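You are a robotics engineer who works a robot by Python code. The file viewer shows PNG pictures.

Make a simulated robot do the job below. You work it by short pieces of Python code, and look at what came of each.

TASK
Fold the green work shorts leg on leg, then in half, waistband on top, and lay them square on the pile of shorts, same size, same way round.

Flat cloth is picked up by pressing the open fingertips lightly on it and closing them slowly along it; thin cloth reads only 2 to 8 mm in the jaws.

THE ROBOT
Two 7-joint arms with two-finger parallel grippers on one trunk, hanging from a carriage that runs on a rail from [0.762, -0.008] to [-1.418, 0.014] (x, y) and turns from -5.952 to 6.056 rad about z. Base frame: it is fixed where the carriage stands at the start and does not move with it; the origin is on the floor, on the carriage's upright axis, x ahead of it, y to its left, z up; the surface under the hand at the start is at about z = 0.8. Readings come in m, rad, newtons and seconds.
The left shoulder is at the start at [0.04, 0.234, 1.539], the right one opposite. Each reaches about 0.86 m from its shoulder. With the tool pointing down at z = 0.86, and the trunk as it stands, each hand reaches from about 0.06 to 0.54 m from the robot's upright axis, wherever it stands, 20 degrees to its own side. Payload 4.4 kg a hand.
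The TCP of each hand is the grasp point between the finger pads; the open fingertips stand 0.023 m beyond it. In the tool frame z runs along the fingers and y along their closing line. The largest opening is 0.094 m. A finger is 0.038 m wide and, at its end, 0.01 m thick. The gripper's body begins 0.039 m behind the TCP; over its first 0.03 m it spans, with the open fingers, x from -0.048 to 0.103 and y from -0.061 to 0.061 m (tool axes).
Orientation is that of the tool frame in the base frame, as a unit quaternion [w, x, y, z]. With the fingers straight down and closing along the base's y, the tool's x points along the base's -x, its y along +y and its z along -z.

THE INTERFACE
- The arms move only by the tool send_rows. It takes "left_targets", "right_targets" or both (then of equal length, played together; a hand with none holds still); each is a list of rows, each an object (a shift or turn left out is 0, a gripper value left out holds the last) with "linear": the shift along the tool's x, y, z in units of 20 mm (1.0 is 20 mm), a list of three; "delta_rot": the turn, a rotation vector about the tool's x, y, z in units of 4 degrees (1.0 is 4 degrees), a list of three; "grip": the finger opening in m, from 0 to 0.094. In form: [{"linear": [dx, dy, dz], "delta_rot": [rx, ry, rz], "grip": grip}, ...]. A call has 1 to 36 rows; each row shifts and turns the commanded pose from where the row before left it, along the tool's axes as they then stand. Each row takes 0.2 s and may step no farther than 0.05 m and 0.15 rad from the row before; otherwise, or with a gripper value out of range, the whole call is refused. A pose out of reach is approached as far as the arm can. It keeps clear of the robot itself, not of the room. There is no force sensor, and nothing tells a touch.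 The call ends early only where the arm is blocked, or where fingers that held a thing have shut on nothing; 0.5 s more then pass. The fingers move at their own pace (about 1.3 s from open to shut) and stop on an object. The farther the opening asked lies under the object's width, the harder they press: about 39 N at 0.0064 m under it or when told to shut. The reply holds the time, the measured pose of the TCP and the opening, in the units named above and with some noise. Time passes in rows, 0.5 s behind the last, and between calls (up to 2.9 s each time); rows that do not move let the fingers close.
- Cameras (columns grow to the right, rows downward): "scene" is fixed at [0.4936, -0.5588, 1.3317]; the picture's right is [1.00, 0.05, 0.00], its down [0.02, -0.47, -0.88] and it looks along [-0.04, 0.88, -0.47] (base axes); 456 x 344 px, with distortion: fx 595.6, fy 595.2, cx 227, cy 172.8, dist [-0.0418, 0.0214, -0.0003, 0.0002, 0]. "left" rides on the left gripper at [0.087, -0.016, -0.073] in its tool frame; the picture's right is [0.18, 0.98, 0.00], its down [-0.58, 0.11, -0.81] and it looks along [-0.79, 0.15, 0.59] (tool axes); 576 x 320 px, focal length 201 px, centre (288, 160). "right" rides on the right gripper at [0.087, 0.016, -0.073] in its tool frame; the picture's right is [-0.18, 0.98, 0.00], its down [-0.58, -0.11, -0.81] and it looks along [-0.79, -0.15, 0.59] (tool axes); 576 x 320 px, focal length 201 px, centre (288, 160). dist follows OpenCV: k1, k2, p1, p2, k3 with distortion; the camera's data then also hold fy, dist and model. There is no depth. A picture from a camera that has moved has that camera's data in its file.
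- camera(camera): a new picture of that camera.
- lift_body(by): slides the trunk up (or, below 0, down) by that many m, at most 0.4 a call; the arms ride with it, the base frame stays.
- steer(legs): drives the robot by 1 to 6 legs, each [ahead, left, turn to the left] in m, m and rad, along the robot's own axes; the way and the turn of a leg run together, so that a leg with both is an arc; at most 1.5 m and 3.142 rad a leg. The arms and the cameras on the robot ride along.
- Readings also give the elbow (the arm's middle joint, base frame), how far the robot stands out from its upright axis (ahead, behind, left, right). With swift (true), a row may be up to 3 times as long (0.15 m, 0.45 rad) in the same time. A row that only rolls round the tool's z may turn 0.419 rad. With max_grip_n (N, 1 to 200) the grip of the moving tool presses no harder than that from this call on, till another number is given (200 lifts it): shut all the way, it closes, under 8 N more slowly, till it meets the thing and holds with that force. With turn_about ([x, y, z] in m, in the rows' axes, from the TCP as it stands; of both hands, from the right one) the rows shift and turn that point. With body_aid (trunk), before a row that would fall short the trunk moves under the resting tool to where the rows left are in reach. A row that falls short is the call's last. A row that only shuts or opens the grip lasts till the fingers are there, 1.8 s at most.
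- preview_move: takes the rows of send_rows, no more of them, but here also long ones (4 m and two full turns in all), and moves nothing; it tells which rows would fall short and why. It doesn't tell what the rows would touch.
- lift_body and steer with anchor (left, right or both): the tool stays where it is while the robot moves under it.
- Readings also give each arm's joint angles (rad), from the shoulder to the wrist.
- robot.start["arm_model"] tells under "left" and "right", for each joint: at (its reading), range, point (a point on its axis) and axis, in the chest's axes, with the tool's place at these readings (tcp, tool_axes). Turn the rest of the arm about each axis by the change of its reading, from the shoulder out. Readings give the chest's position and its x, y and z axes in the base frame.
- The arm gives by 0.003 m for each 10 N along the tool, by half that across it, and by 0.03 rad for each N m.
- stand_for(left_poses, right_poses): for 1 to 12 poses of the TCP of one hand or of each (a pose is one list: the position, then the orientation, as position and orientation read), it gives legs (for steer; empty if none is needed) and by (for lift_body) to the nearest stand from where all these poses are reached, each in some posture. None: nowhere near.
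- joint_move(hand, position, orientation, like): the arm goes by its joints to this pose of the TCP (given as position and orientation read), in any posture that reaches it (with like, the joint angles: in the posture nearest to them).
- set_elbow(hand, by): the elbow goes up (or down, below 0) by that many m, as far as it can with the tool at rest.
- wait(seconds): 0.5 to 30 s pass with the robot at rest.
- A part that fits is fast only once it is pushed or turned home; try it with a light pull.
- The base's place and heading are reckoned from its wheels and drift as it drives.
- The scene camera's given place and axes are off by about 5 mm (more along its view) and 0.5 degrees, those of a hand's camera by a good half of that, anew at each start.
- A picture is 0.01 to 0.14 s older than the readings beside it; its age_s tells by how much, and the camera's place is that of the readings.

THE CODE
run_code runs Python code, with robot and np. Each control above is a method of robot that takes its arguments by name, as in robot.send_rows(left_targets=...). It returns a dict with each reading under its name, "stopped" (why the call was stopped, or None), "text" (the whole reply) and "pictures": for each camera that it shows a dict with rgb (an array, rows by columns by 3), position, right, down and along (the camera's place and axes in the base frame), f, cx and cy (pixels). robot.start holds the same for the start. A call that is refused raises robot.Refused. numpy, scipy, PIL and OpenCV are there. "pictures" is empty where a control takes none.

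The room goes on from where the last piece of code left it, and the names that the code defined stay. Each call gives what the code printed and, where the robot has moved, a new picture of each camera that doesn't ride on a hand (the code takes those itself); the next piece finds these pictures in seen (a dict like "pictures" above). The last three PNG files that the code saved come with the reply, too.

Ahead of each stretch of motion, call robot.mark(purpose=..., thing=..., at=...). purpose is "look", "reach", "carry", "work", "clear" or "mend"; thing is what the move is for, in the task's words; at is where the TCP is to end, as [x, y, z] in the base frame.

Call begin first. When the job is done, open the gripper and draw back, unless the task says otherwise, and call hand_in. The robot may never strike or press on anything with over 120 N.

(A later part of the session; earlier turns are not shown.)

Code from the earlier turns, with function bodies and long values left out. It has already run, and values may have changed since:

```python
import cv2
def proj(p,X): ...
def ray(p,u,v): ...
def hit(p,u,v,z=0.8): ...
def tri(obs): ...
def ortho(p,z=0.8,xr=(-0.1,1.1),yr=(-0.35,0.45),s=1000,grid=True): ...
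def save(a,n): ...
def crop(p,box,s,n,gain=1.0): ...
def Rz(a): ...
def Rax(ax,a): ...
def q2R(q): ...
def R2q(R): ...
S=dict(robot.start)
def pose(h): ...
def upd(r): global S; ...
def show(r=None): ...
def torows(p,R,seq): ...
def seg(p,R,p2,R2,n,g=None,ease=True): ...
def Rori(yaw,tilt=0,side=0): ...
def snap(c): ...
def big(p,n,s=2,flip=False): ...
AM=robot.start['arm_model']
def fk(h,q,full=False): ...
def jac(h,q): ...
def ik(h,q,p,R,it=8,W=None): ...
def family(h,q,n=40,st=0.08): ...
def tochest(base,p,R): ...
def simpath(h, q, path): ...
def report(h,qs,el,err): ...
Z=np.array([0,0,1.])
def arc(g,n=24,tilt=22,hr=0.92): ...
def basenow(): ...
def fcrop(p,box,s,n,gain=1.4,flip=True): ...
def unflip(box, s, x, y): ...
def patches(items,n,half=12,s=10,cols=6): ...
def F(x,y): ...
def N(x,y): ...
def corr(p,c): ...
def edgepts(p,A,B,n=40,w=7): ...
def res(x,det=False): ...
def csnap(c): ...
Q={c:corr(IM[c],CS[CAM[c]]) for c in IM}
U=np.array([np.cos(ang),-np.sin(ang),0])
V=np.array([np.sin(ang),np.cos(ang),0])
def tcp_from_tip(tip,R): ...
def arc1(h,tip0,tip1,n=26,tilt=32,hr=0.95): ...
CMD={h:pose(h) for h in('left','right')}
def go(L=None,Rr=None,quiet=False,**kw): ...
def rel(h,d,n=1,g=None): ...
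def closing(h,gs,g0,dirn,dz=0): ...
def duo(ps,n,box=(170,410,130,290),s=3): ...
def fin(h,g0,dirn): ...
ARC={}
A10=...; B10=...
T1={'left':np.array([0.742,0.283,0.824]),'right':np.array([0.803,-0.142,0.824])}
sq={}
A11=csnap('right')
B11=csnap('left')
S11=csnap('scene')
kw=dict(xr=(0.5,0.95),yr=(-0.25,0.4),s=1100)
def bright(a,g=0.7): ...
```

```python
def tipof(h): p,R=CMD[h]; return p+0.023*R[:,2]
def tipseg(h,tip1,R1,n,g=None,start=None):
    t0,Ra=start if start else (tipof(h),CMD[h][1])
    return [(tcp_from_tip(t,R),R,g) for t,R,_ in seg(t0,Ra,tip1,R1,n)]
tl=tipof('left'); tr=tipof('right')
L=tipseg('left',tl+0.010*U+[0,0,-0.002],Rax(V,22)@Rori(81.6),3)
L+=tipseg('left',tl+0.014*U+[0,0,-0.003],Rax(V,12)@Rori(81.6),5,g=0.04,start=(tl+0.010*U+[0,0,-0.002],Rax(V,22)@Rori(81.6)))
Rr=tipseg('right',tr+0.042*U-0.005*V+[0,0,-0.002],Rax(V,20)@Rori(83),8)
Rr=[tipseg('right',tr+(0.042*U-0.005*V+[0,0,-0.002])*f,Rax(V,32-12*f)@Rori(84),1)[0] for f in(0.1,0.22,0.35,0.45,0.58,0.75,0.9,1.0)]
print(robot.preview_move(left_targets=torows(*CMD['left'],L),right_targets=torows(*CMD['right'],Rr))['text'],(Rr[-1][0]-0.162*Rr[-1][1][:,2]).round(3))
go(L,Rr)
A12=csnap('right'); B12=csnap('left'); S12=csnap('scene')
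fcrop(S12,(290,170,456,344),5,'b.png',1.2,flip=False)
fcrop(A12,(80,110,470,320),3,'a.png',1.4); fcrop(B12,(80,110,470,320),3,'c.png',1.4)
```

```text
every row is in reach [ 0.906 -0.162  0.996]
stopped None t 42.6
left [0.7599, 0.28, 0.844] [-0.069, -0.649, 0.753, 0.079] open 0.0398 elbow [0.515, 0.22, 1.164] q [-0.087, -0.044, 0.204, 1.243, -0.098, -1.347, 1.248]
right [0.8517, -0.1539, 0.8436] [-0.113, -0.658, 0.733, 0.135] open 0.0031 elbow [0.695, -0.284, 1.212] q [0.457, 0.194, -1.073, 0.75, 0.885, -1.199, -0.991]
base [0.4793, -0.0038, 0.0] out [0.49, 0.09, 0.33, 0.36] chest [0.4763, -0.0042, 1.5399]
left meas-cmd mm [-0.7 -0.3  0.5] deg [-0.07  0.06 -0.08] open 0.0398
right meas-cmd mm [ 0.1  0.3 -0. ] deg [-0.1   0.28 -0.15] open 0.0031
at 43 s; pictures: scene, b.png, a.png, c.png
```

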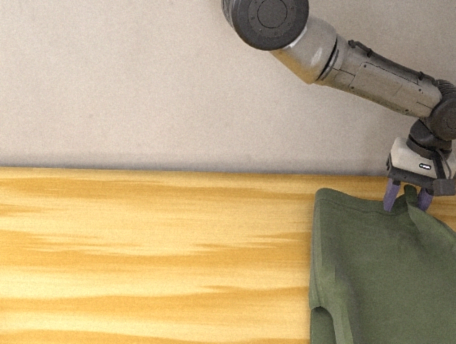

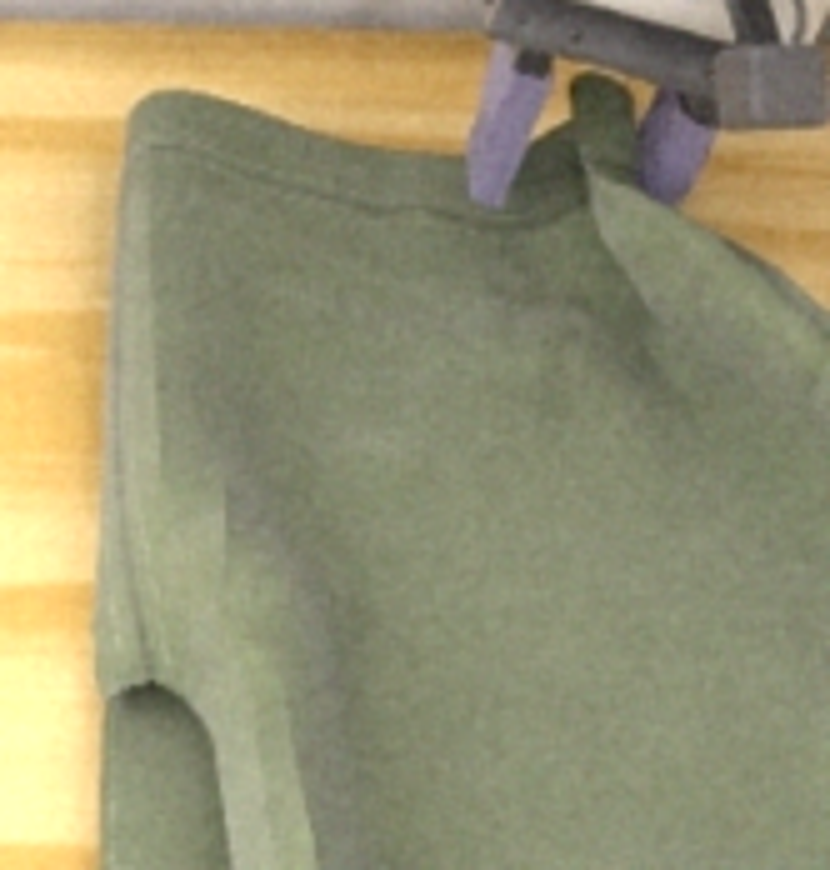

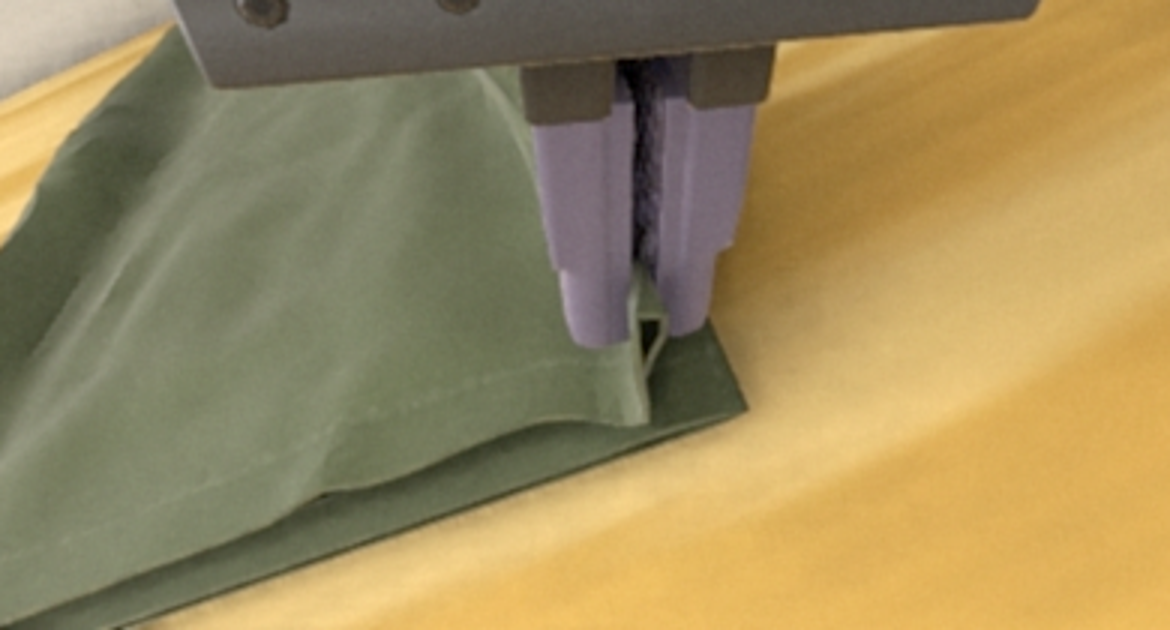

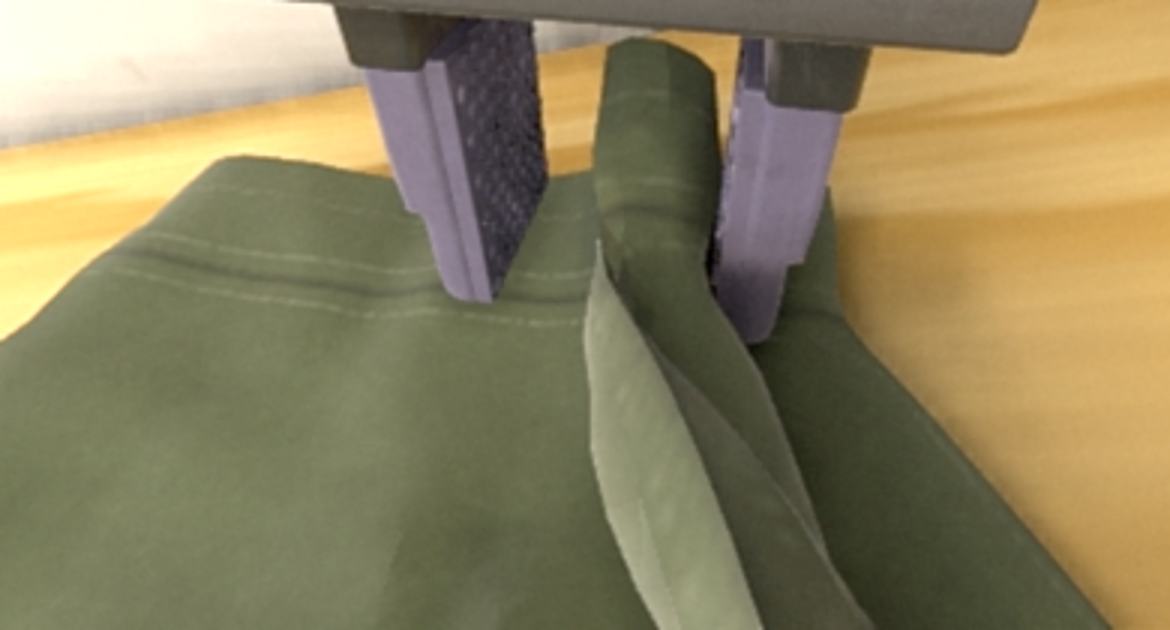

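```python
tl=tipof('left'); tr=tipof('right')
Rv=Rori(81.6)
Lw=[(0.010,0.000,9),(0.022,0.001,6),(0.035,0.002,3),(0.047,0.004,0),(0.058,0.008,0),(0.066,0.018,0),(0.070,0.038,0),(0.070,0.066,0),(0.067,0.096,0),(0.063,0.120,0),(0.060,0.130,0)]
L=[(tcp_from_tip(tl+a*U+b*Z,Rax(V,c)@Rv),Rax(V,c)@Rv,0.04) for a,b,c in Lw]
Rw=[(0,0,20,0.0),(0,0,20,0.0),(0,0,20,0.03),(0.001,0.001,20,0.03),(0.003,0.003,19,0.03),(0.006,0.012,17,0.03),(0.006,0.035,14,0.04),(0.0,0.07,10,0.05),(-0.012,0.108,6,0.06),(-0.025,0.14,2,0.07),(-0.032,0.153,0,0.08)]
Rr=[(tcp_from_tip(tr+a*U+b*Z,Rax(V,c)@Rori(84)),Rax(V,c)@Rori(84),g) for a,b,c,g in Rw]
print(robot.preview_move(left_targets=torows(*CMD['left'],L),right_targets=torows(*CMD['right'],Rr))['text'])
robot.mark(purpose='clear',thing='green work shorts',at=Rr[-1][0].round(3).tolist())
go(L,Rr)
A13=csnap('right'); B13=csnap('left'); S13=csnap('scene')
fcrop(S13,(290,170,456,344),5,'b.png',1.2,flip=False)
big(A13,'a.png',flip=True); big(B13,'c.png',flip=True)
```

```text
every row is in reach
stopped None t 45.9
left [0.8142, 0.2714, 0.9743] [0.001, -0.653, 0.758, 0.0] open 0.0398 elbow [0.494, 0.207, 1.165] q [-0.141, -0.077, 0.194, 1.731, -0.049, -1.576, 1.22]
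right [0.8119, -0.1491, 0.9982] [-0.001, -0.668, 0.744, 0.001] open 0.0803 elbow [0.639, -0.417, 1.232] q [0.339, 0.569, -1.127, 1.785, 0.555, -1.431, -0.415]
base [0.4793, -0.0038, 0.0] out [0.39, 0.09, 0.33, 0.49] chest [0.4764, -0.0044, 1.5394]
left meas-cmd mm [-1.  -0.8  0.3] deg [ 0.07 -0.09 -0.11] open 0.0398
right meas-cmd mm [-0.3 -0.7  0.2] deg [ 0.01  0.16 -0.16] open 0.0803
at 46 s; pictures: scene, b.png, a.png, c.png
```

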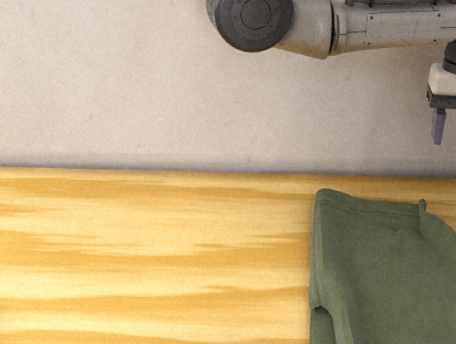

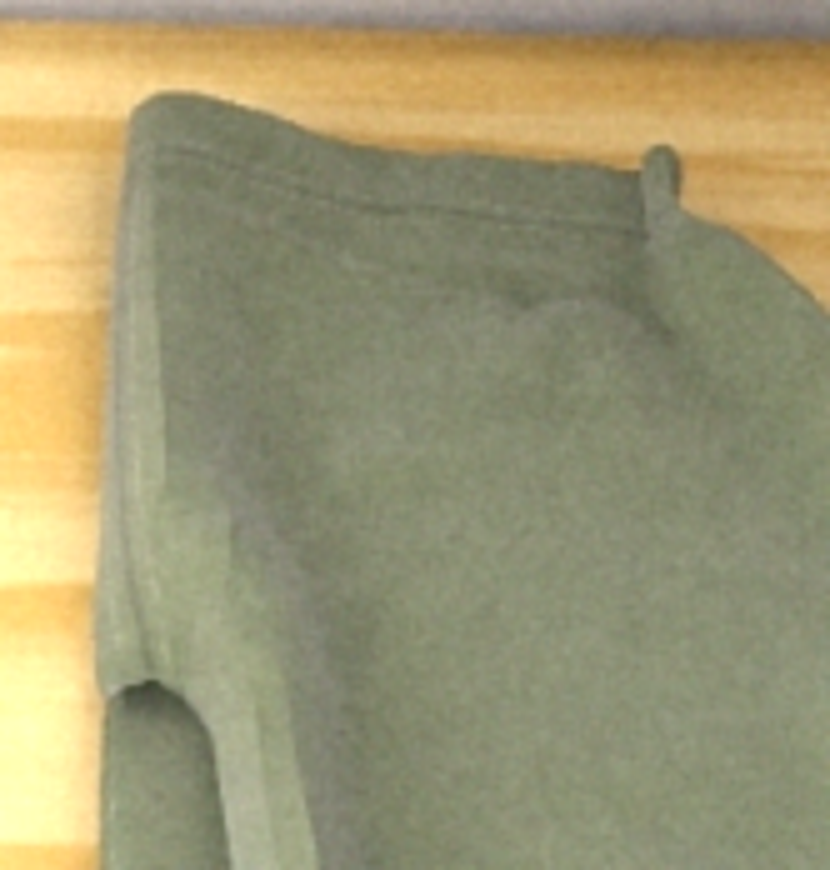

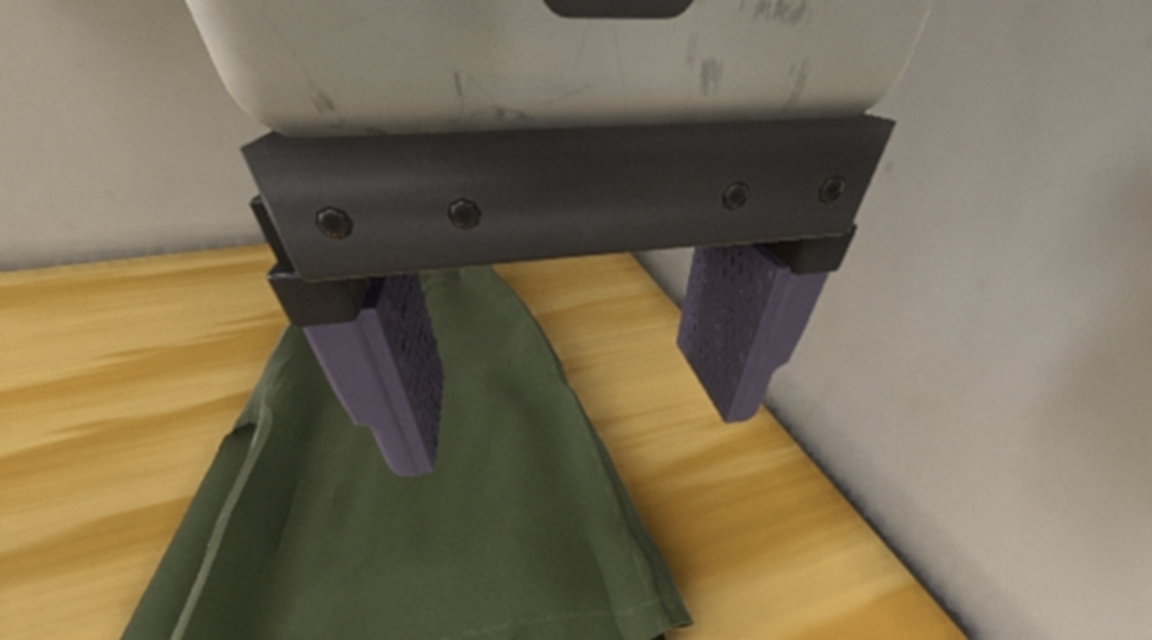

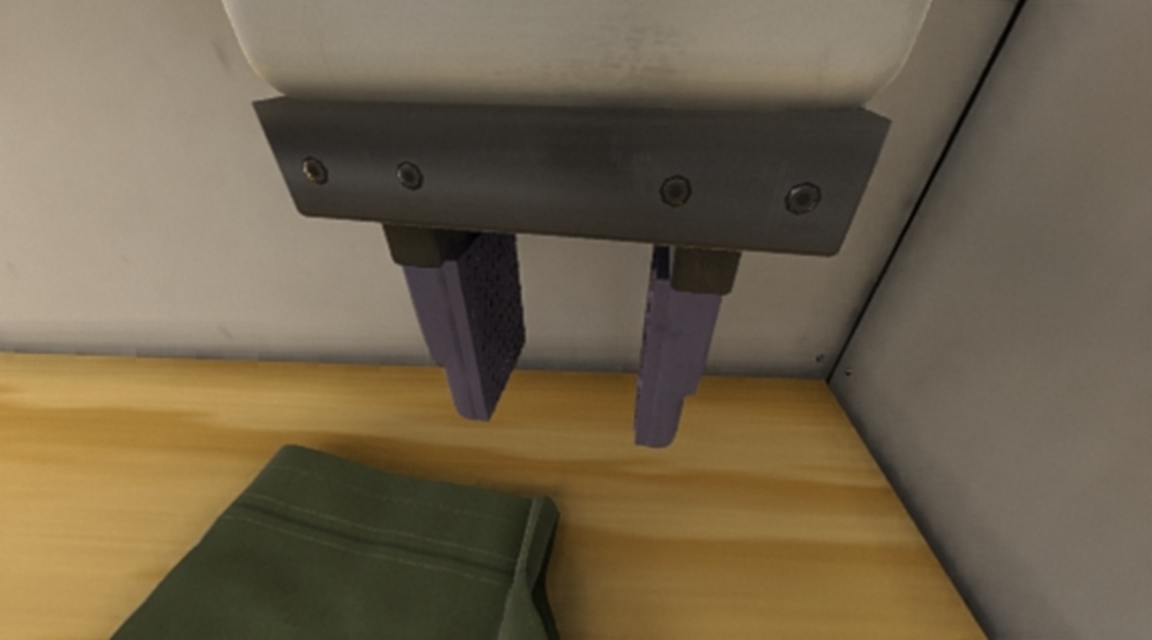

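```python
kw=dict(xr=(0.5,0.95),yr=(-0.25,0.4),s=1100)
save(bright(np.hstack([ortho(A13,0.812,**kw),ortho(B13,0.82,**kw),ortho(S13,0.82,**kw)])),'a.png')
fcrop(A13,(50,125,370,320),4,'b.png',1.6)
fcrop(B13,(200,220,320,320),7,'c.png',1.7)
```

```text
at 46 s; pictures: a.png, b.png, c.png
```

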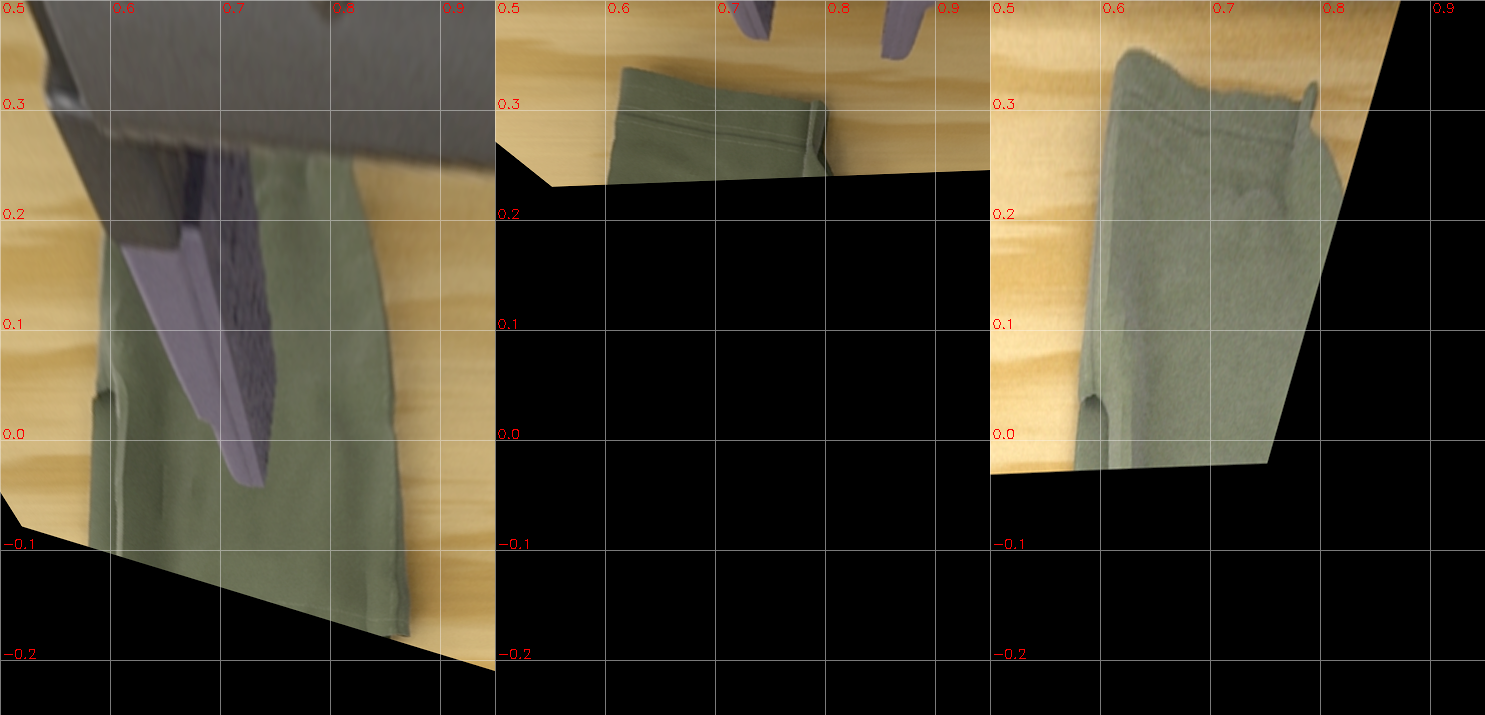

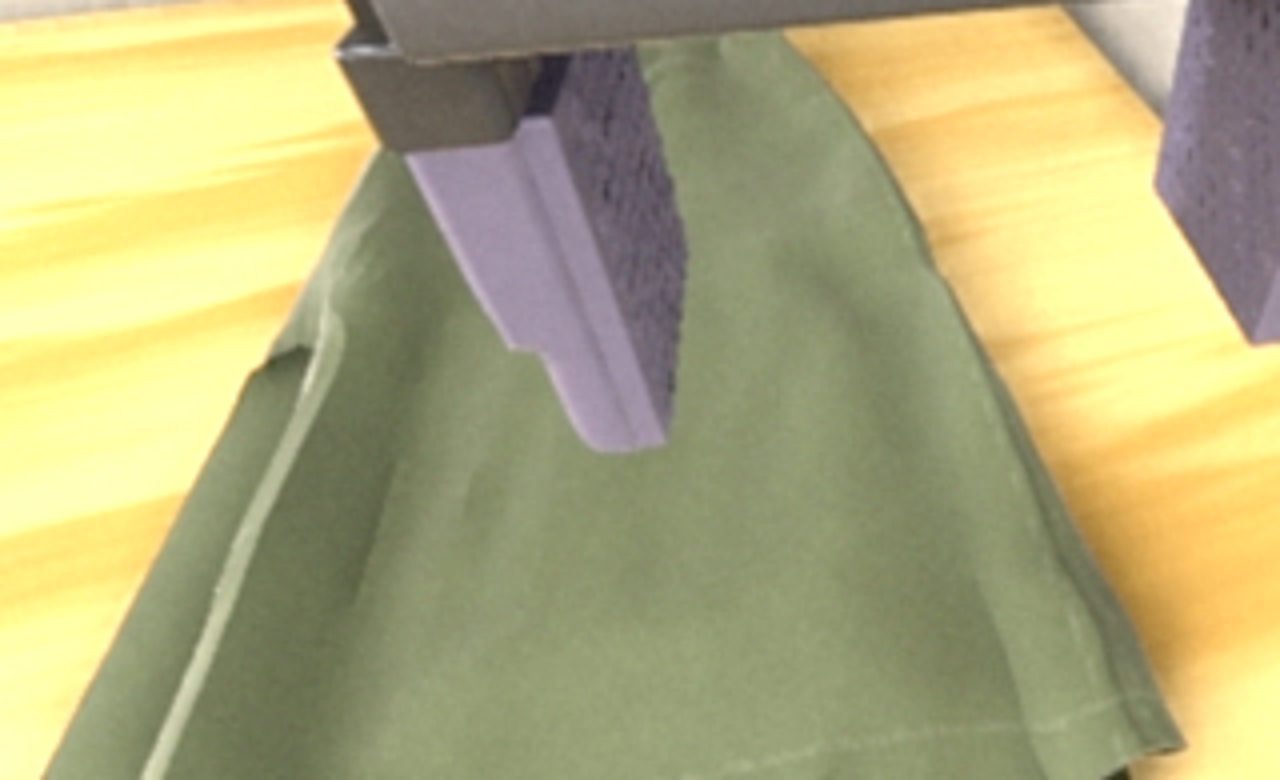

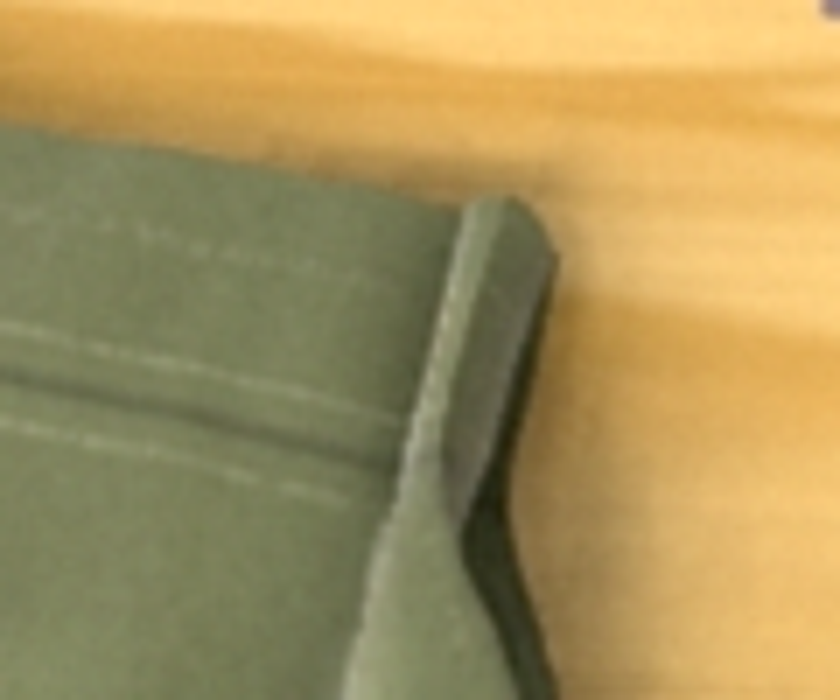

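```python
pa=np.radians(15.2); EU=np.array([np.cos(pa),np.sin(pa),0]); EV=np.array([-np.sin(pa),np.cos(pa),0]); PO=np.array([-0.112,-0.211,0])
G2={'left':np.array([0.822,0.039,0.806]),'right':np.array([0.636,0.067,0.806])}
UU={'left':0.238,'right':0.05}
def layposes(h,n=12,tilt=55):
    out=[]
    for t in np.linspace(0,1,n+1):
        R=Rax(EU,tilt*t)@Rori(15.2); tip=PO+UU[h]*EU+(0.275-0.235*t)*EV+Z*(1.075-0.22*t)
        out.append((tcp_from_tip(tip,R),R))
    return out
print(layposes('left')[-1][1][:,2])
def segdist(a,b,c,d):
    s=np.linspace(0,1,7)[:,None]; A=a+(b-a)*s; B=c+(d-c)*s
    return np.linalg.norm(A[:,None]-B[None],axis=2).min()
def lerpb(a,b,n): return [tuple(np.array(a)+(np.array(b)-np.array(a))*t) for t in np.linspace(0,1,n+1)[1:]]
def ride(b0,b1,p,R):
    pc,Rc=tochest(b0,p,R); Rb=Rz(np.degrees(b1[2])); return Rb@pc+[b1[0],b1[1],b1[3]],Rb@Rc
def evalpaths(paths,q0=None):
    W={};mg={};QS={}
    for h in paths:
        q=np.array((q0 or {}).get(h,S[h+'_joint angles'])); rg=np.array(AM[h]['range']); W[h]=[]; m=[];er=0;qs=[]
        for base,p,R in paths[h]:
            pc,Rc=tochest(base,p,R); q=ik(h,q,pc,Rc,it=4); t,_,pts,_=fk(h,q,True); er=max(er,np.linalg.norm(t-pc)); qs.append(q.copy())
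            W[h].append((Rz(np.degrees(base[2]))@np.vstack([pts[[1,3,5]],t]).T).T+[base[0],base[1],base[3]]); m.append(np.minimum(q-rg[:,0],rg[:,1]-q))
        W[h]=np.array(W[h]); mg[h]=(np.array(m).min(0).round(2),round(er,4)); QS[h]=np.array(qs)
    dd=min(min(segdist(a[i],a[i+1],b[j],b[j+1]) for i in range(3) for j in range(3)) for a,b in zip(W['left'],W['right']))
    al=np.concatenate([W['left'],W['right']]); cam=np.array([0.4936,-0.5588,1.3317])
    dc=min(segdist(w[i],w[i+1],cam,cam) for w in al for i in range(2))
    return dict(L=mg['left'],R=mg['right'],xmax=al[:,:3,0].max().round(2),ymax=al[:,:3,1].max().round(2),arms=round(dd,3),cam=round(dc,2)),QS,W
def plan(bg,bp,seq2='hands first'):
    b0=basenow(); paths={}
    for h in('left','right'):
        p,R=pose(h); Rg=Rori(-8.4); pre=G2[h]+[0,0,0.14]
        pa_=[(b0,a,c) for a,c,_ in seg(p,R,pre,Rg,8)]+[(b,pre,Rg) for b in lerpb(b0,bg,8)]
        pa_+=[(bg,G2[h]+[0,0,z],Rg) for z in(0.08,0.023,0.08,0.15,0.22,0.295)]
        top=pa_[-1][1]; lp=layposes(h); p1,R1=ride(bg,bp,top,Rg)
        pa_+=[(bp,a,c) for a,c,_ in seg(p1,R1,*lp[0],4)]+[(bp,a,c) for a,c in lp]
        paths[h]=pa_
    return paths
for hg,bgx in[(-45,0.48),(-60,0.48),(-60,0.56),(-75,0.56),(-75,0.62)]:
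    for hp,bpx in[(hg,bgx-0.77),(hg+10,bgx-0.77),(-70,-0.12)]:
        bg=(bgx,-0.004,np.radians(hg),1.54); bp=(bpx,0.003,np.radians(hp),1.54)
        print(hg,bgx,hp,round(bpx,2),evalpaths(plan(bg,bp))[0])
```

```text
[-0.2147728   0.79049523 -0.57357644]
-45 0.48 -45 -0.29 {'L': (array([ 0.48,  0.28,  2.02,  0.11,  2.52, -0.21,  1.66]), np.float64(0.125)), 'R': (array([0.95, 0.1 , 1.11, 0.38, 1.78, 0.07, 1.89]), np.float64(0.0115)), 'xmax': np.float64(0.82), 'ymax': np.float64(0.32), 'arms': np.float64(0.08), 'cam': np.float64(0.22)}
-45 0.48 -35 -0.29 {'L': (array([ 0.64,  0.13,  2.02, -0.26,  2.52, -0.09,  1.59]), np.float64(0.1196)), 'R': (array([0.95, 0.1 , 1.19, 0.57, 1.7 , 0.07, 1.89]), np.float64(0.0)), 'xmax': np.float64(0.82), 'ymax': np.float64(0.32), 'arms': np.float64(0.08), 'cam': np.float64(0.22)}
-45 0.48 -70 -0.12 {'L': (array([-0.25,  0.09,  2.02,  0.01,  2.47,  0.06,  1.54]), np.float64(0.0)), 'R': (array([0.95, 0.1 , 0.76, 0.34, 1.69, 0.05, 1.89]), np.float64(0.0)), 'xmax': np.float64(0.82), 'ymax': np.float64(0.35), 'arms': np.float64(0.08), 'cam': np.float64(0.22)}
-60 0.48 -60 -0.29 {'L': (array([0.22, 0.33, 2.02, 0.07, 2.51, 0.01, 1.62]), np.float64(0.0035)), 'R': (array([-4.48, -6.25, -0.44,  0.22, -6.47, -4.84, -2.3 ]), np.float64(0.1963)), 'xmax': np.float64(0.82), 'ymax': np.float64(0.34), 'arms': np.float64(0.08), 'cam': np.float64(0.22)}
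-60 0.48 -50 -0.29 {'L': (array([ 0.38,  0.22,  2.02, -1.32,  2.57,  0.  ,  1.46]), np.float64(0.2073)), 'R': (array([ 0.95, -1.28, -1.09, -0.86,  1.24,  0.07,  0.72]), np.float64(0.8841)), 'xmax': np.float64(0.82), 'ymax': np.float64(0.35), 'arms': np.float64(0.08), 'cam': np.float64(0.22)}
-60 0.48 -70 -0.12 {'L': (array([-0.25,  0.03,  2.02, -0.  ,  2.41,  0.08,  1.57]), np.float64(0.0)), 'R': (array([0.95, 0.07, 0.77, 0.34, 1.69, 0.06, 1.89]), np.float64(0.0)), 'xmax': np.float64(0.82), 'ymax': np.float64(0.34), 'arms': np.float64(0.08), 'cam': np.float64(0.22)}
-60 0.56 -60 -0.21 {'L': (array([0.04, 0.31, 2.02, 0.  , 2.59, 0.01, 1.58]), np.float64(0.0)), 'R': (array([0.89, 0.21, 0.94, 0.36, 1.8 , 0.06, 1.89]), np.float64(0.0)), 'xmax': np.float64(0.82), 'ymax': np.float64(0.36), 'arms': np.float64(0.08), 'cam': np.float64(0.22)}
-60 0.56 -50 -0.21 {'L': (array([ 0.2 ,  0.19,  2.02, -0.83,  2.52,  0.01,  1.29]), np.float64(0.0986)), 'R': (array([0.89, 0.31, 1.01, 0.53, 1.73, 0.06, 1.89]), np.float64(0.0)), 'xmax': np.float64(0.82), 'ymax': np.float64(0.35), 'arms': np.float64(0.08), 'cam': np.float64(0.22)}
-60 0.56 -70 -0.12 {'L': (array([-0.25,  0.09,  2.02, -0.  ,  2.47,  0.06,  1.54]), np.float64(0.0)), 'R': (array([0.89, 0.31, 0.79, 0.34, 1.72, 0.07, 1.89]), np.float64(0.0)), 'xmax': np.float64(0.82), 'ymax': np.float64(0.35), 'arms': np.float64(0.08), 'cam': np.float64(0.22)}
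-75 0.56 -75 -0.21 {'L': (array([-0.17,  0.23,  2.02, -0.  ,  2.63,  0.01,  1.55]), np.float64(0.0)), 'R': (array([0.92, 0.12, 0.84, 0.46, 1.95, 0.05, 1.89]), np.float64(0.0372)), 'xmax': np.float64(0.82), 'ymax': np.float64(0.35), 'arms': np.float64(0.08), 'cam': np.float64(0.22)}
-75 0.56 -65 -0.21 {'L': (array([-0.03,  0.32,  2.02, -0.  ,  2.64,  0.01,  1.58]), np.float64(0.0)), 'R': (array([0.92, 0.21, 0.91, 0.46, 1.86, 0.06, 1.89]), np.float64(0.015)), 'xmax': np.float64(0.82), 'ymax': np.float64(0.36), 'arms': np.float64(0.08), 'cam': np.float64(0.22)}
-75 0.56 -70 -0.12 {'L': (array([-0.25,  0.05,  2.02, -0.  ,  2.42,  0.08,  1.56]), np.float64(0.0)), 'R': (array([0.92, 0.33, 0.79, 0.34, 1.72, 0.07, 1.89]), np.float64(0.0)), 'xmax': np.float64(0.82), 'ymax': np.float64(0.35), 'arms': np.float64(0.08), 'cam': np.float64(0.22)}
-75 0.62 -75 -0.15 {'L': (array([-0.26,  0.17,  2.02,  0.  ,  2.62,  0.03,  1.53]), np.float64(0.0)), 'R': (array([0.88, 0.17, 0.82, 0.35, 1.84, 0.07, 1.89]), np.float64(0.0)), 'xmax': np.float64(0.86), 'ymax': np.float64(0.35), 'arms': np.float64(0.08), 'cam': np.float64(0.22)}
-75 0.62 -65 -0.15 {'L': (array([-0.14,  0.2 ,  2.02,  0.  ,  2.51,  0.04,  1.55]), np.float64(0.0)), 'R': (array([0.88, 0.36, 0.87, 0.39, 1.77, 0.07, 1.89]), np.float64(0.0)), 'xmax': np.float64(0.86), 'ymax': np.float64(0.36), 'arms': np.float64(0.08), 'cam': np.float64(0.22)}
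-75 0.62 -70 -0.12 {'L': (array([-0.25,  0.1 ,  2.02,  0.  ,  2.48,  0.06,  1.54]), np.float64(0.0)), 'R': (array([0.88, 0.36, 0.82, 0.34, 1.75, 0.09, 1.89]), np.float64(0.0)), 'xmax': np.float64(0.86), 'ymax': np.float64(0.35), 'arms': np.float64(0.08), 'cam': np.float64(0.22)}
at 46 s; pictures: none, as the robot has not moved
```

```python
G2={'right':np.array([0.822,0.039,0.806]),'left':np.array([0.636,0.067,0.806])}
UU={'right':0.238,'left':0.05}; Y2={'right':171.6,'left':-8.4}
def layposes(h,n=12,tilt=55):
    out=[]
    for t in np.linspace(0,1,n+1):
        R=Rax(EU,tilt*t)@Rori(Y2[h]+23.6); tip=PO+UU[h]*EU+(0.275-0.235*t)*EV+Z*(1.075-0.22*t)
        out.append((tcp_from_tip(tip,R),R))
    return out
def plan(bg,bp,parts=False):
    b0=basenow(); paths={}
    for h in('left','right'):
        p,R=pose(h); Rg=Rori(Y2[h]); pre=G2[h]+[0,0,0.023]
        mid={'left':np.array([0.66,0.16,0.97]),'right':np.array([0.82,-0.06,0.97])}[h]; Rm=Rori({'left':35,'right':130}[h])
        bm=(bg[0],bg[1],b0[2],b0[3])
        pa_=[(b0,a,c) for a,c,_ in seg(p,R,mid,Rm,5)]+[(b,mid,Rm) for b in lerpb(b0,bm,2)+lerpb(bm,bg,8)]
        pa_+=[(bg,a,c) for a,c,_ in seg(mid,Rm,pre,Rg,6)]
        pa_+=[(bg,G2[h]+[0,0,z],Rg) for z in(0.08,0.15,0.22,0.295)]
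        top=pa_[-1][1]; lp=layposes(h); p1,R1=ride(bg,bp,top,Rg)
        pa_+=[(bp,a,c) for a,c,_ in seg(p1,R1,*lp[0],3)]+[(bp,a,c) for a,c in lp]
        paths[h]=pa_
    return paths
for hg in(50,65,80):
  for bgx in(0.50,0.56,0.62):
    for tz in(1.54,1.58):
        hp=hg+23.6; mid=Rz(23.6)@np.array([0.729-bgx,0.057,0]); bpx=-0.045-mid[0]
        bg=(bgx,-0.004,np.radians(hg),tz); bp=(bpx,0.003,np.radians(hp),tz)
        print(hg,bgx,tz,str(evalpaths(plan(bg,bp))[0]).replace('np.float64','').replace('array',''))
```

```text
50 0.5 1.54 {'L': (([-59.99, -21.46, -26.39, -20.14, -77.04, -30.31, -64.25]), (0.8764)), 'R': (([0.72, 0.78, 1.12, 0.12, 0.77, 0.55, 1.79]), (0.0)), 'xmax': (0.99), 'ymax': (0.25), 'arms': (0.188), 'cam': (0.23)}
50 0.5 1.58 {'L': (([-14.65, -18.21,  -8.61, -33.39,  -4.79, -14.64, -11.23]), (1.0134)), 'R': (([0.71, 0.78, 1.1 , 0.23, 0.67, 0.59, 1.64]), (0.0)), 'xmax': (0.99), 'ymax': (0.25), 'arms': (0.188), 'cam': (0.23)}
50 0.56 1.54 {'L': (([ 0.39, -0.25,  1.03, -0.09,  1.73,  0.06,  1.72]), (0.1758)), 'R': (([0.8 , 0.78, 1.04, 0.11, 0.92, 0.43, 1.95]), (0.0)), 'xmax': (1.03), 'ymax': (0.25), 'arms': (0.188), 'cam': (0.23)}
50 0.56 1.58 {'L': (([ -3.14,  -4.43,   1.16, -11.51,  -6.21,  -7.31,  -8.56]), (0.7852)), 'R': (([0.8 , 0.78, 1.04, 0.23, 0.85, 0.53, 1.8 ]), (0.0)), 'xmax': (1.02), 'ymax': (0.25), 'arms': (0.188), 'cam': (0.23)}
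50 0.62 1.54 {'L': (([ 0.  ,  0.07,  0.91, -3.58,  1.3 , -0.55,  1.19]), (1.1987)), 'R': (([0.85, 0.78, 0.9 , 0.13, 1.07, 0.31, 1.96]), (0.0)), 'xmax': (1.06), 'ymax': (0.66), 'arms': (0.188), 'cam': (0.23)}
50 0.62 1.58 {'L': (([ -6.18, -14.63,  -2.9 ,  -8.42,  -1.47, -21.87,  -8.83]), (0.9151)), 'R': (([0.85, 0.78, 0.92, 0.25, 1.01, 0.42, 1.94]), (0.0)), 'xmax': (1.05), 'ymax': (0.25), 'arms': (0.093), 'cam': (0.23)}
65 0.5 1.54 {'L': (([-2.04,  0.  ,  0.76,  0.49,  0.63,  0.06,  0.94]), (1.4258)), 'R': (([0.66, 0.78, 1.07, 0.05, 1.03, 0.59, 1.77]), (0.0)), 'xmax': (1.05), 'ymax': (0.25), 'arms': (0.188), 'cam': (0.23)}
65 0.5 1.58 {'L': (([-19.75, -21.89, -12.31, -65.63,   0.74, -26.05, -12.53]), (0.8838)), 'R': (([0.68, 0.78, 1.08, 0.17, 0.96, 0.59, 1.53]), (0.0)), 'xmax': (1.04), 'ymax': (0.3), 'arms': (0.103), 'cam': (0.23)}
65 0.56 1.54 {'L': (([ 0.39, -0.27,  0.86, -0.38,  1.7 ,  0.07,  1.62]), (0.0956)), 'R': (([0.69, 0.78, 0.99, 0.04, 1.12, 0.52, 1.91]), (0.0)), 'xmax': (1.08), 'ymax': (0.25), 'arms': (0.188), 'cam': (0.23)}
65 0.56 1.58 {'L': (([ 0.39, -0.06,  0.97,  0.03,  1.62,  0.19,  1.8 ]), (0.3054)), 'R': (([0.71, 0.78, 1.  , 0.16, 1.08, 0.59, 1.71]), (0.0)), 'xmax': (1.08), 'ymax': (0.25), 'arms': (0.188), 'cam': (0.23)}
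65 0.62 1.54 {'L': (([-7.95, -0.92, -5.69, -6.29, -9.56,  0.12,  0.92]), (0.9248)), 'R': (([0.74, 0.78, 0.88, 0.06, 1.24, 0.36, 1.96]), (0.0)), 'xmax': (1.1), 'ymax': (0.25), 'arms': (0.188), 'cam': (0.23)}
65 0.62 1.58 {'L': (([ 0.24, -0.08,  1.04, -0.07,  1.54,  0.25,  1.72]), (0.1734)), 'R': (([0.74, 0.75, 0.9 , 0.18, 1.2 , 0.47, 1.83]), (0.0)), 'xmax': (1.1), 'ymax': (0.25), 'arms': (0.188), 'cam': (0.23)}
80 0.5 1.54 {'L': (([-0.  , -0.96,  0.43, -2.27,  1.74,  0.06,  0.89]), (0.5718)), 'R': (([0.55, 0.71, 1.06, 0.02, 1.21, 0.48, 1.58]), (0.0)), 'xmax': (1.09), 'ymax': (0.25), 'arms': (0.112), 'cam': (0.23)}
80 0.5 1.58 {'L': (([-33.59, -13.19, -33.58, -28.37, -24.26, -31.87, -43.95]), (1.0278)), 'R': (([ 0.58, -1.8 ,  0.97, -5.  ,  1.06,  0.17, -1.3 ]), (1.2946)), 'xmax': (1.08), 'ymax': (0.25), 'arms': (0.188), 'cam': (0.23)}
80 0.56 1.54 {'L': (([-9.09, -1.42,  0.64, -7.61,  1.5 , -3.95,  0.06]), (1.1205)), 'R': (([0.58, 0.72, 1.  , 0.  , 1.28, 0.49, 1.75]), (0.0)), 'xmax': (1.12), 'ymax': (0.41), 'arms': (0.165), 'cam': (0.23)}
80 0.56 1.58 {'L': (([ 0.39, -0.63,  0.79, -1.42,  1.43,  0.18,  1.08]), (0.2887)), 'R': (([ 0.62,  0.42,  1.01, -0.06,  1.25,  0.51,  1.4 ]), (0.0216)), 'xmax': (1.11), 'ymax': (0.25), 'arms': (0.121), 'cam': (0.23)}
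80 0.62 1.54 {'L': (([0.24, 0.16, 0.88, 0.19, 1.46, 0.08, 1.85]), (0.0226)), 'R': (([0.63, 0.67, 0.91, 0.01, 1.37, 0.42, 1.87]), (0.0)), 'xmax': (1.13), 'ymax': (0.25), 'arms': (0.188), 'cam': (0.23)}
80 0.62 1.58 {'L': (([ 0.24,  0.03,  0.9 , -0.08,  1.46,  0.21,  1.75]), (0.0566)), 'R': (([ 0.61, -0.  ,  0.91, -0.8 ,  1.33,  0.53,  1.08]), (0.0906)), 'xmax': (1.13), 'ymax': (0.25), 'arms': (0.182), 'cam': (0.23)}
at 46 s; pictures: none, as the robot has not moved
```

```python
def ik(h,q,p,R,it=8,W=None):
    q=np.array(q,float)
    for _ in range(it):
        J,t,Rt,_p=jac(h,q); e=np.r_[p-t,cv2.Rodrigues(R@Rt.T)[0].ravel()]
        if np.linalg.norm(e)<1e-5: break
        d=J.T@np.linalg.solve(J@J.T+1e-4*np.eye(6),e); q+=d*min(1,0.3/np.abs(d).max())
    return q
def elbow_by(h,q,by):
    q=np.array(q,float); p,R=fk(h,q); z0=fk(h,q,True)[2][3][2]; prev=None
    for i in range(80):
        J,_,_,pts=jac(h,q); nv=np.linalg.svd(J)[2][-1]; dz=(fk(h,q+1e-4*nv,True)[2][3][2]-pts[3][2])/1e-4
        if (pts[3][2]-z0)/by>=1: break
        nv=nv*np.sign(dz*by)
        if prev is not None and nv@prev<0: break
        prev=nv; q=ik(h,q+0.04*nv,p,R)
    return q
def runstages(stages,verbose=True):
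    q={h:np.array(S[h+'_joint angles']) for h in('left','right')}; res=[]
    for name,st in stages:
        if name=='elbow':
            for h,by in st.items(): q[h]=elbow_by(h,q[h],by)
            continue
        r,QS,W=evalpaths(st,q); q={h:QS[h][-1] for h in QS}; res.append(r)
        if verbose: print('  ',name,str(r).replace('np.float64','').replace('array',''),'\n      elbows',W['left'][-1,1].round(2),W['right'][-1,1].round(2),'q',q['left'].round(2),q['right'].round(2),'dq',max(np.abs(np.diff(QS[h],axis=0)).max() for h in QS).round(2))
    return res
MID={'left':(np.array([0.66,0.16,0.97]),Rori(35)),'right':(np.array([0.82,-0.06,0.97]),Rori(130))}
def stages(bg,bp,e1,e2,shift=0.12,tilt=50):
    b0=basenow(); bm=(bg[0],bg[1],b0[2],b0[3]); H=('left','right'); Rg={h:Rori(Y2[h]) for h in H}
    st=[('mid',{h:[(b0,a,c) for a,c,_ in seg(*pose(h),*MID[h],5)] for h in H}),('elbow',e1),
        ('turn',{h:[(b,*MID[h]) for b in lerpb(b0,bm,2)+lerpb(bm,bg,8)] for h in H}),
        ('down',{h:[(bg,a,c) for a,c,_ in seg(*MID[h],G2[h]+[0,0,0.023],Rg[h],6)] for h in H}),
        ('lift',{h:[(bg,G2[h]+[0,0,z]-shift*U*max(0,(z-0.15)/0.145),Rg[h]) for z in(0.08,0.15,0.2,0.25,0.295)] for h in H}),('elbow',e2)]
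    d={}
    for h in H:
        lp=layposes(h,tilt=tilt); p1,R1=ride(bg,bp,G2[h]+[0,0,0.295]-shift*U,Rg[h])
        d[h]=[(bp,a,c) for a,c,_ in seg(p1,R1,*lp[0],3)]+[(bp,a,c) for a,c in lp]
    return st+[('lay',d)]
for hg,bgx,e1,e2 in[(75,0.58,{'right':-0.08},{}),(75,0.58,{'right':-0.08},{'right':0.1,'left':0.05}),(60,0.56,{'right':-0.08},{'right':0.1})]:
    print(hg,bgx,e1,e2)
    runstages(stages((bgx,-0.004,np.radians(hg),1.54),(-0.03,0.003,np.radians(hg+23.6 if hg>70 else 100),1.54),e1,e2))
```

```text
75 0.58 {'right': -0.08} {}
   mid {'L': (([0.61, 0.33, 2.35, 0.53, 2.76, 0.44, 1.85]), (0.0)), 'R': (([1.52, 0.78, 1.17, 0.75, 2.27, 0.59, 1.96]), (0.0)), 'xmax': (0.82), 'ymax': (0.25), 'arms': (0.272), 'cam': (0.23)} 
      elbows [0.35 0.23 1.2 ] [ 0.7  -0.35  1.23] q [-0.54  0.02 -0.22  1.98 -0.1  -1.45  0.82] [ 0.52  0.38 -1.39  1.58  0.59 -1.35 -1.04] dq 0.15
   turn {'L': (([0.34, 0.41, 1.71, 0.45, 2.68, 0.46, 2.14]), (0.0)), 'R': (([0.14, 0.38, 1.98, 0.42, 2.76, 0.44, 1.28]), (0.0)), 'xmax': (0.82), 'ymax': (0.24), 'arms': (0.272), 'cam': (0.3)} 
      elbows [0.37 0.02 1.17] [ 0.73 -0.32  1.32] q [-0.24  0.01 -0.86  1.71 -0.18 -1.54  0.15] [-1.02 -0.02  0.05  2.08  0.04 -1.07 -1.02] dq 0.13
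   down {'L': (([0.91, 0.43, 1.4 , 0.85, 2.69, 0.51, 2.77]), (0.0)), 'R': (([0.19, 0.41, 2.32, 0.49, 2.84, 0.94, 1.6 ]), (0.0)), 'xmax': (0.83), 'ymax': (0.15), 'arms': (0.188), 'cam': (0.36)} 
      elbows [0.36 0.05 1.17] [ 0.83 -0.2   1.21] q [-0.16  0.05 -1.16  1.2  -0.14 -1.1  -0.23] [-0.56  0.17 -0.24  1.51  0.02 -0.94 -1.4 ] dq 0.12
   lift {'L': (([0.82, 0.52, 1.39, 0.12, 2.71, 0.17, 2.69]), (0.0)), 'R': (([0.34, 0.42, 2.05, 0.1 , 2.51, 0.34, 1.61]), (0.0)), 'xmax': (0.83), 'ymax': (0.1), 'arms': (0.188), 'cam': (0.39)} 
      elbows [0.2  0.04 1.21] [ 0.74 -0.27  1.26] q [-0.33  0.47 -1.13  2.4  -0.12 -1.84 -0.31] [-0.81  0.02 -0.52  2.42 -0.35 -1.67 -1.33] dq 0.26
   lay {'L': (([0.58, 0.44, 1.08, 0.11, 1.38, 0.18, 2.  ]), (0.0)), 'R': (([-0.08, -0.11,  1.99,  0.11,  1.34,  0.32,  1.61]), (0.0208)), 'xmax': (0.29), 'ymax': (0.12), 'arms': (0.183), 'cam': (0.39)} 
      elbows [-0.22 -0.18  1.22] [ 0.1  -0.19  1.29] q [-0.56  0.04 -1.49  0.66 -1.48 -1.46  1.  ] [-0.87 -0.41  0.58  0.93 -0.89  1.02 -1.39] dq 0.63
75 0.58 {'right': -0.08} {'right': 0.1, 'left': 0.05}
   mid {'L': (([0.61, 0.33, 2.35, 0.53, 2.76, 0.44, 1.85]), (0.0)), 'R': (([1.52, 0.78, 1.17, 0.75, 2.27, 0.59, 1.96]), (0.0)), 'xmax': (0.82), 'ymax': (0.25), 'arms': (0.272), 'cam': (0.23)} 
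      elbows [0.35 0.23 1.2 ] [ 0.7  -0.35  1.23] q [-0.54  0.02 -0.22  1.98 -0.1  -1.45  0.82] [ 0.52  0.38 -1.39  1.58  0.59 -1.35 -1.04] dq 0.15
   turn {'L': (([0.34, 0.41, 1.71, 0.45, 2.68, 0.46, 2.14]), (0.0)), 'R': (([0.14, 0.38, 1.98, 0.42, 2.76, 0.44, 1.28]), (0.0)), 'xmax': (0.82), 'ymax': (0.24), 'arms': (0.272), 'cam': (0.3)} 
      elbows [0.37 0.02 1.17] [ 0.73 -0.32  1.32] q [-0.24  0.01 -0.86  1.71 -0.18 -1.54  0.15] [-1.02 -0.02  0.05  2.08  0.04 -1.07 -1.02] dq 0.13
   down {'L': (([0.91, 0.43, 1.4 , 0.85, 2.69, 0.51, 2.77]), (0.0)), 'R': (([0.19, 0.41, 2.32, 0.49, 2.84, 0.94, 1.6 ]), (0.0)), 'xmax': (0.83), 'ymax': (0.15), 'arms': (0.188), 'cam': (0.36)} 
      elbows [0.36 0.05 1.17] [ 0.83 -0.2   1.21] q [-0.16  0.05 -1.16  1.2  -0.14 -1.1  -0.23] [-0.56  0.17 -0.24  1.51  0.02 -0.94 -1.4 ] dq 0.12
   lift {'L': (([0.82, 0.52, 1.39, 0.12, 2.71, 0.17, 2.69]), (0.0)), 'R': (([0.34, 0.42, 2.05, 0.1 , 2.51, 0.34, 1.61]), (0.0)), 'xmax': (0.83), 'ymax': (0.1), 'arms': (0.188), 'cam': (0.39)} 
      elbows [0.2  0.04 1.21] [ 0.74 -0.27  1.26] q [-0.33  0.47 -1.13  2.4  -0.12 -1.84 -0.31] [-0.81  0.02 -0.52  2.42 -0.35 -1.67 -1.33] dq 0.26
   lay {'L': (([0.11, 0.37, 1.67, 0.11, 0.79, 0.33, 1.96]), (0.0)), 'R': (([-0.09, -0.23,  2.35,  0.11,  2.34,  0.66,  0.98]), (0.0)), 'xmax': (0.2), 'ymax': (0.12), 'arms': (0.175), 'cam': (0.44)} 
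      elbows [-0.2  -0.22  1.25] [ 0.18 -0.21  1.3 ] q [-0.73 -0.03 -0.89  0.66 -2.08 -1.25  1.05] [-0.94 -0.14 -0.06  0.93 -0.08  0.87 -1.75] dq 0.34
60 0.56 {'right': -0.08} {'right': 0.1}
   mid {'L': (([0.61, 0.33, 2.35, 0.53, 2.76, 0.44, 1.85]), (0.0)), 'R': (([1.52, 0.78, 1.17, 0.75, 2.27, 0.59, 1.96]), (0.0)), 'xmax': (0.82), 'ymax': (0.25), 'arms': (0.272), 'cam': (0.23)} 
      elbows [0.35 0.23 1.2 ] [ 0.7  -0.35  1.23] q [-0.54  0.02 -0.22  1.98 -0.1  -1.45  0.82] [ 0.52  0.38 -1.39  1.58  0.59 -1.35 -1.04] dq 0.15
   turn {'L': (([0.39, 0.41, 1.82, 0.46, 2.68, 0.47, 2.15]), (0.0)), 'R': (([0.32, 0.42, 2.  , 0.43, 2.78, 0.44, 1.27]), (0.0)), 'xmax': (0.82), 'ymax': (0.24), 'arms': (0.272), 'cam': (0.3)} 
      elbows [0.35 0.07 1.17] [ 0.68 -0.32  1.27] q [-0.29  0.01 -0.75  1.76 -0.19 -1.54  0.3 ] [-0.84  0.07  0.    2.08  0.05 -1.24 -1.19] dq 0.11
   down {'L': (([0.87, 0.43, 1.51, 0.81, 2.68, 0.52, 2.75]), (0.0)), 'R': (([0.36, 0.5 , 2.24, 0.5 , 2.82, 0.78, 1.41]), (0.0)), 'xmax': (0.82), 'ymax': (0.15), 'arms': (0.188), 'cam': (0.32)} 
      elbows [0.36 0.09 1.17] [ 0.78 -0.22  1.19] q [-0.18  0.04 -1.06  1.21 -0.16 -1.09 -0.06] [-0.4   0.19 -0.33  1.46  0.04 -1.02 -1.59] dq 0.13
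   lift {'L': (([0.71, 0.5 , 1.49, 0.12, 2.66, 0.2 , 2.87]), (0.0)), 'R': (([0.52, 0.48, 1.98, 0.13, 2.58, 0.22, 1.42]), (0.0)), 'xmax': (0.82), 'ymax': (0.15), 'arms': (0.188), 'cam': (0.37)} 
      elbows [0.19 0.1  1.22] [ 0.69 -0.27  1.22] q [-0.44  0.43 -1.07  2.39 -0.2  -1.81 -0.13] [-0.64  0.08 -0.59  2.38 -0.28 -1.78 -1.48] dq 0.26
   lay {'L': (([0.58, 0.46, 1.08, 0.12, 1.36, 0.19, 2.02]), (0.0)), 'R': (([-0.1 , -0.25,  2.34,  0.12,  2.34,  0.59,  0.85]), (0.0)), 'xmax': (0.19), 'ymax': (0.13), 'arms': (0.163), 'cam': (0.45)} 
      elbows [-0.22 -0.19  1.22] [ 0.18 -0.2   1.3 ] q [-0.56  0.06 -1.48  0.69 -1.5  -1.44  0.98] [-0.94 -0.15 -0.06  0.91 -0.06  0.89 -1.75] dq 0.33
at 46 s; pictures: none, as the robot has not moved
```

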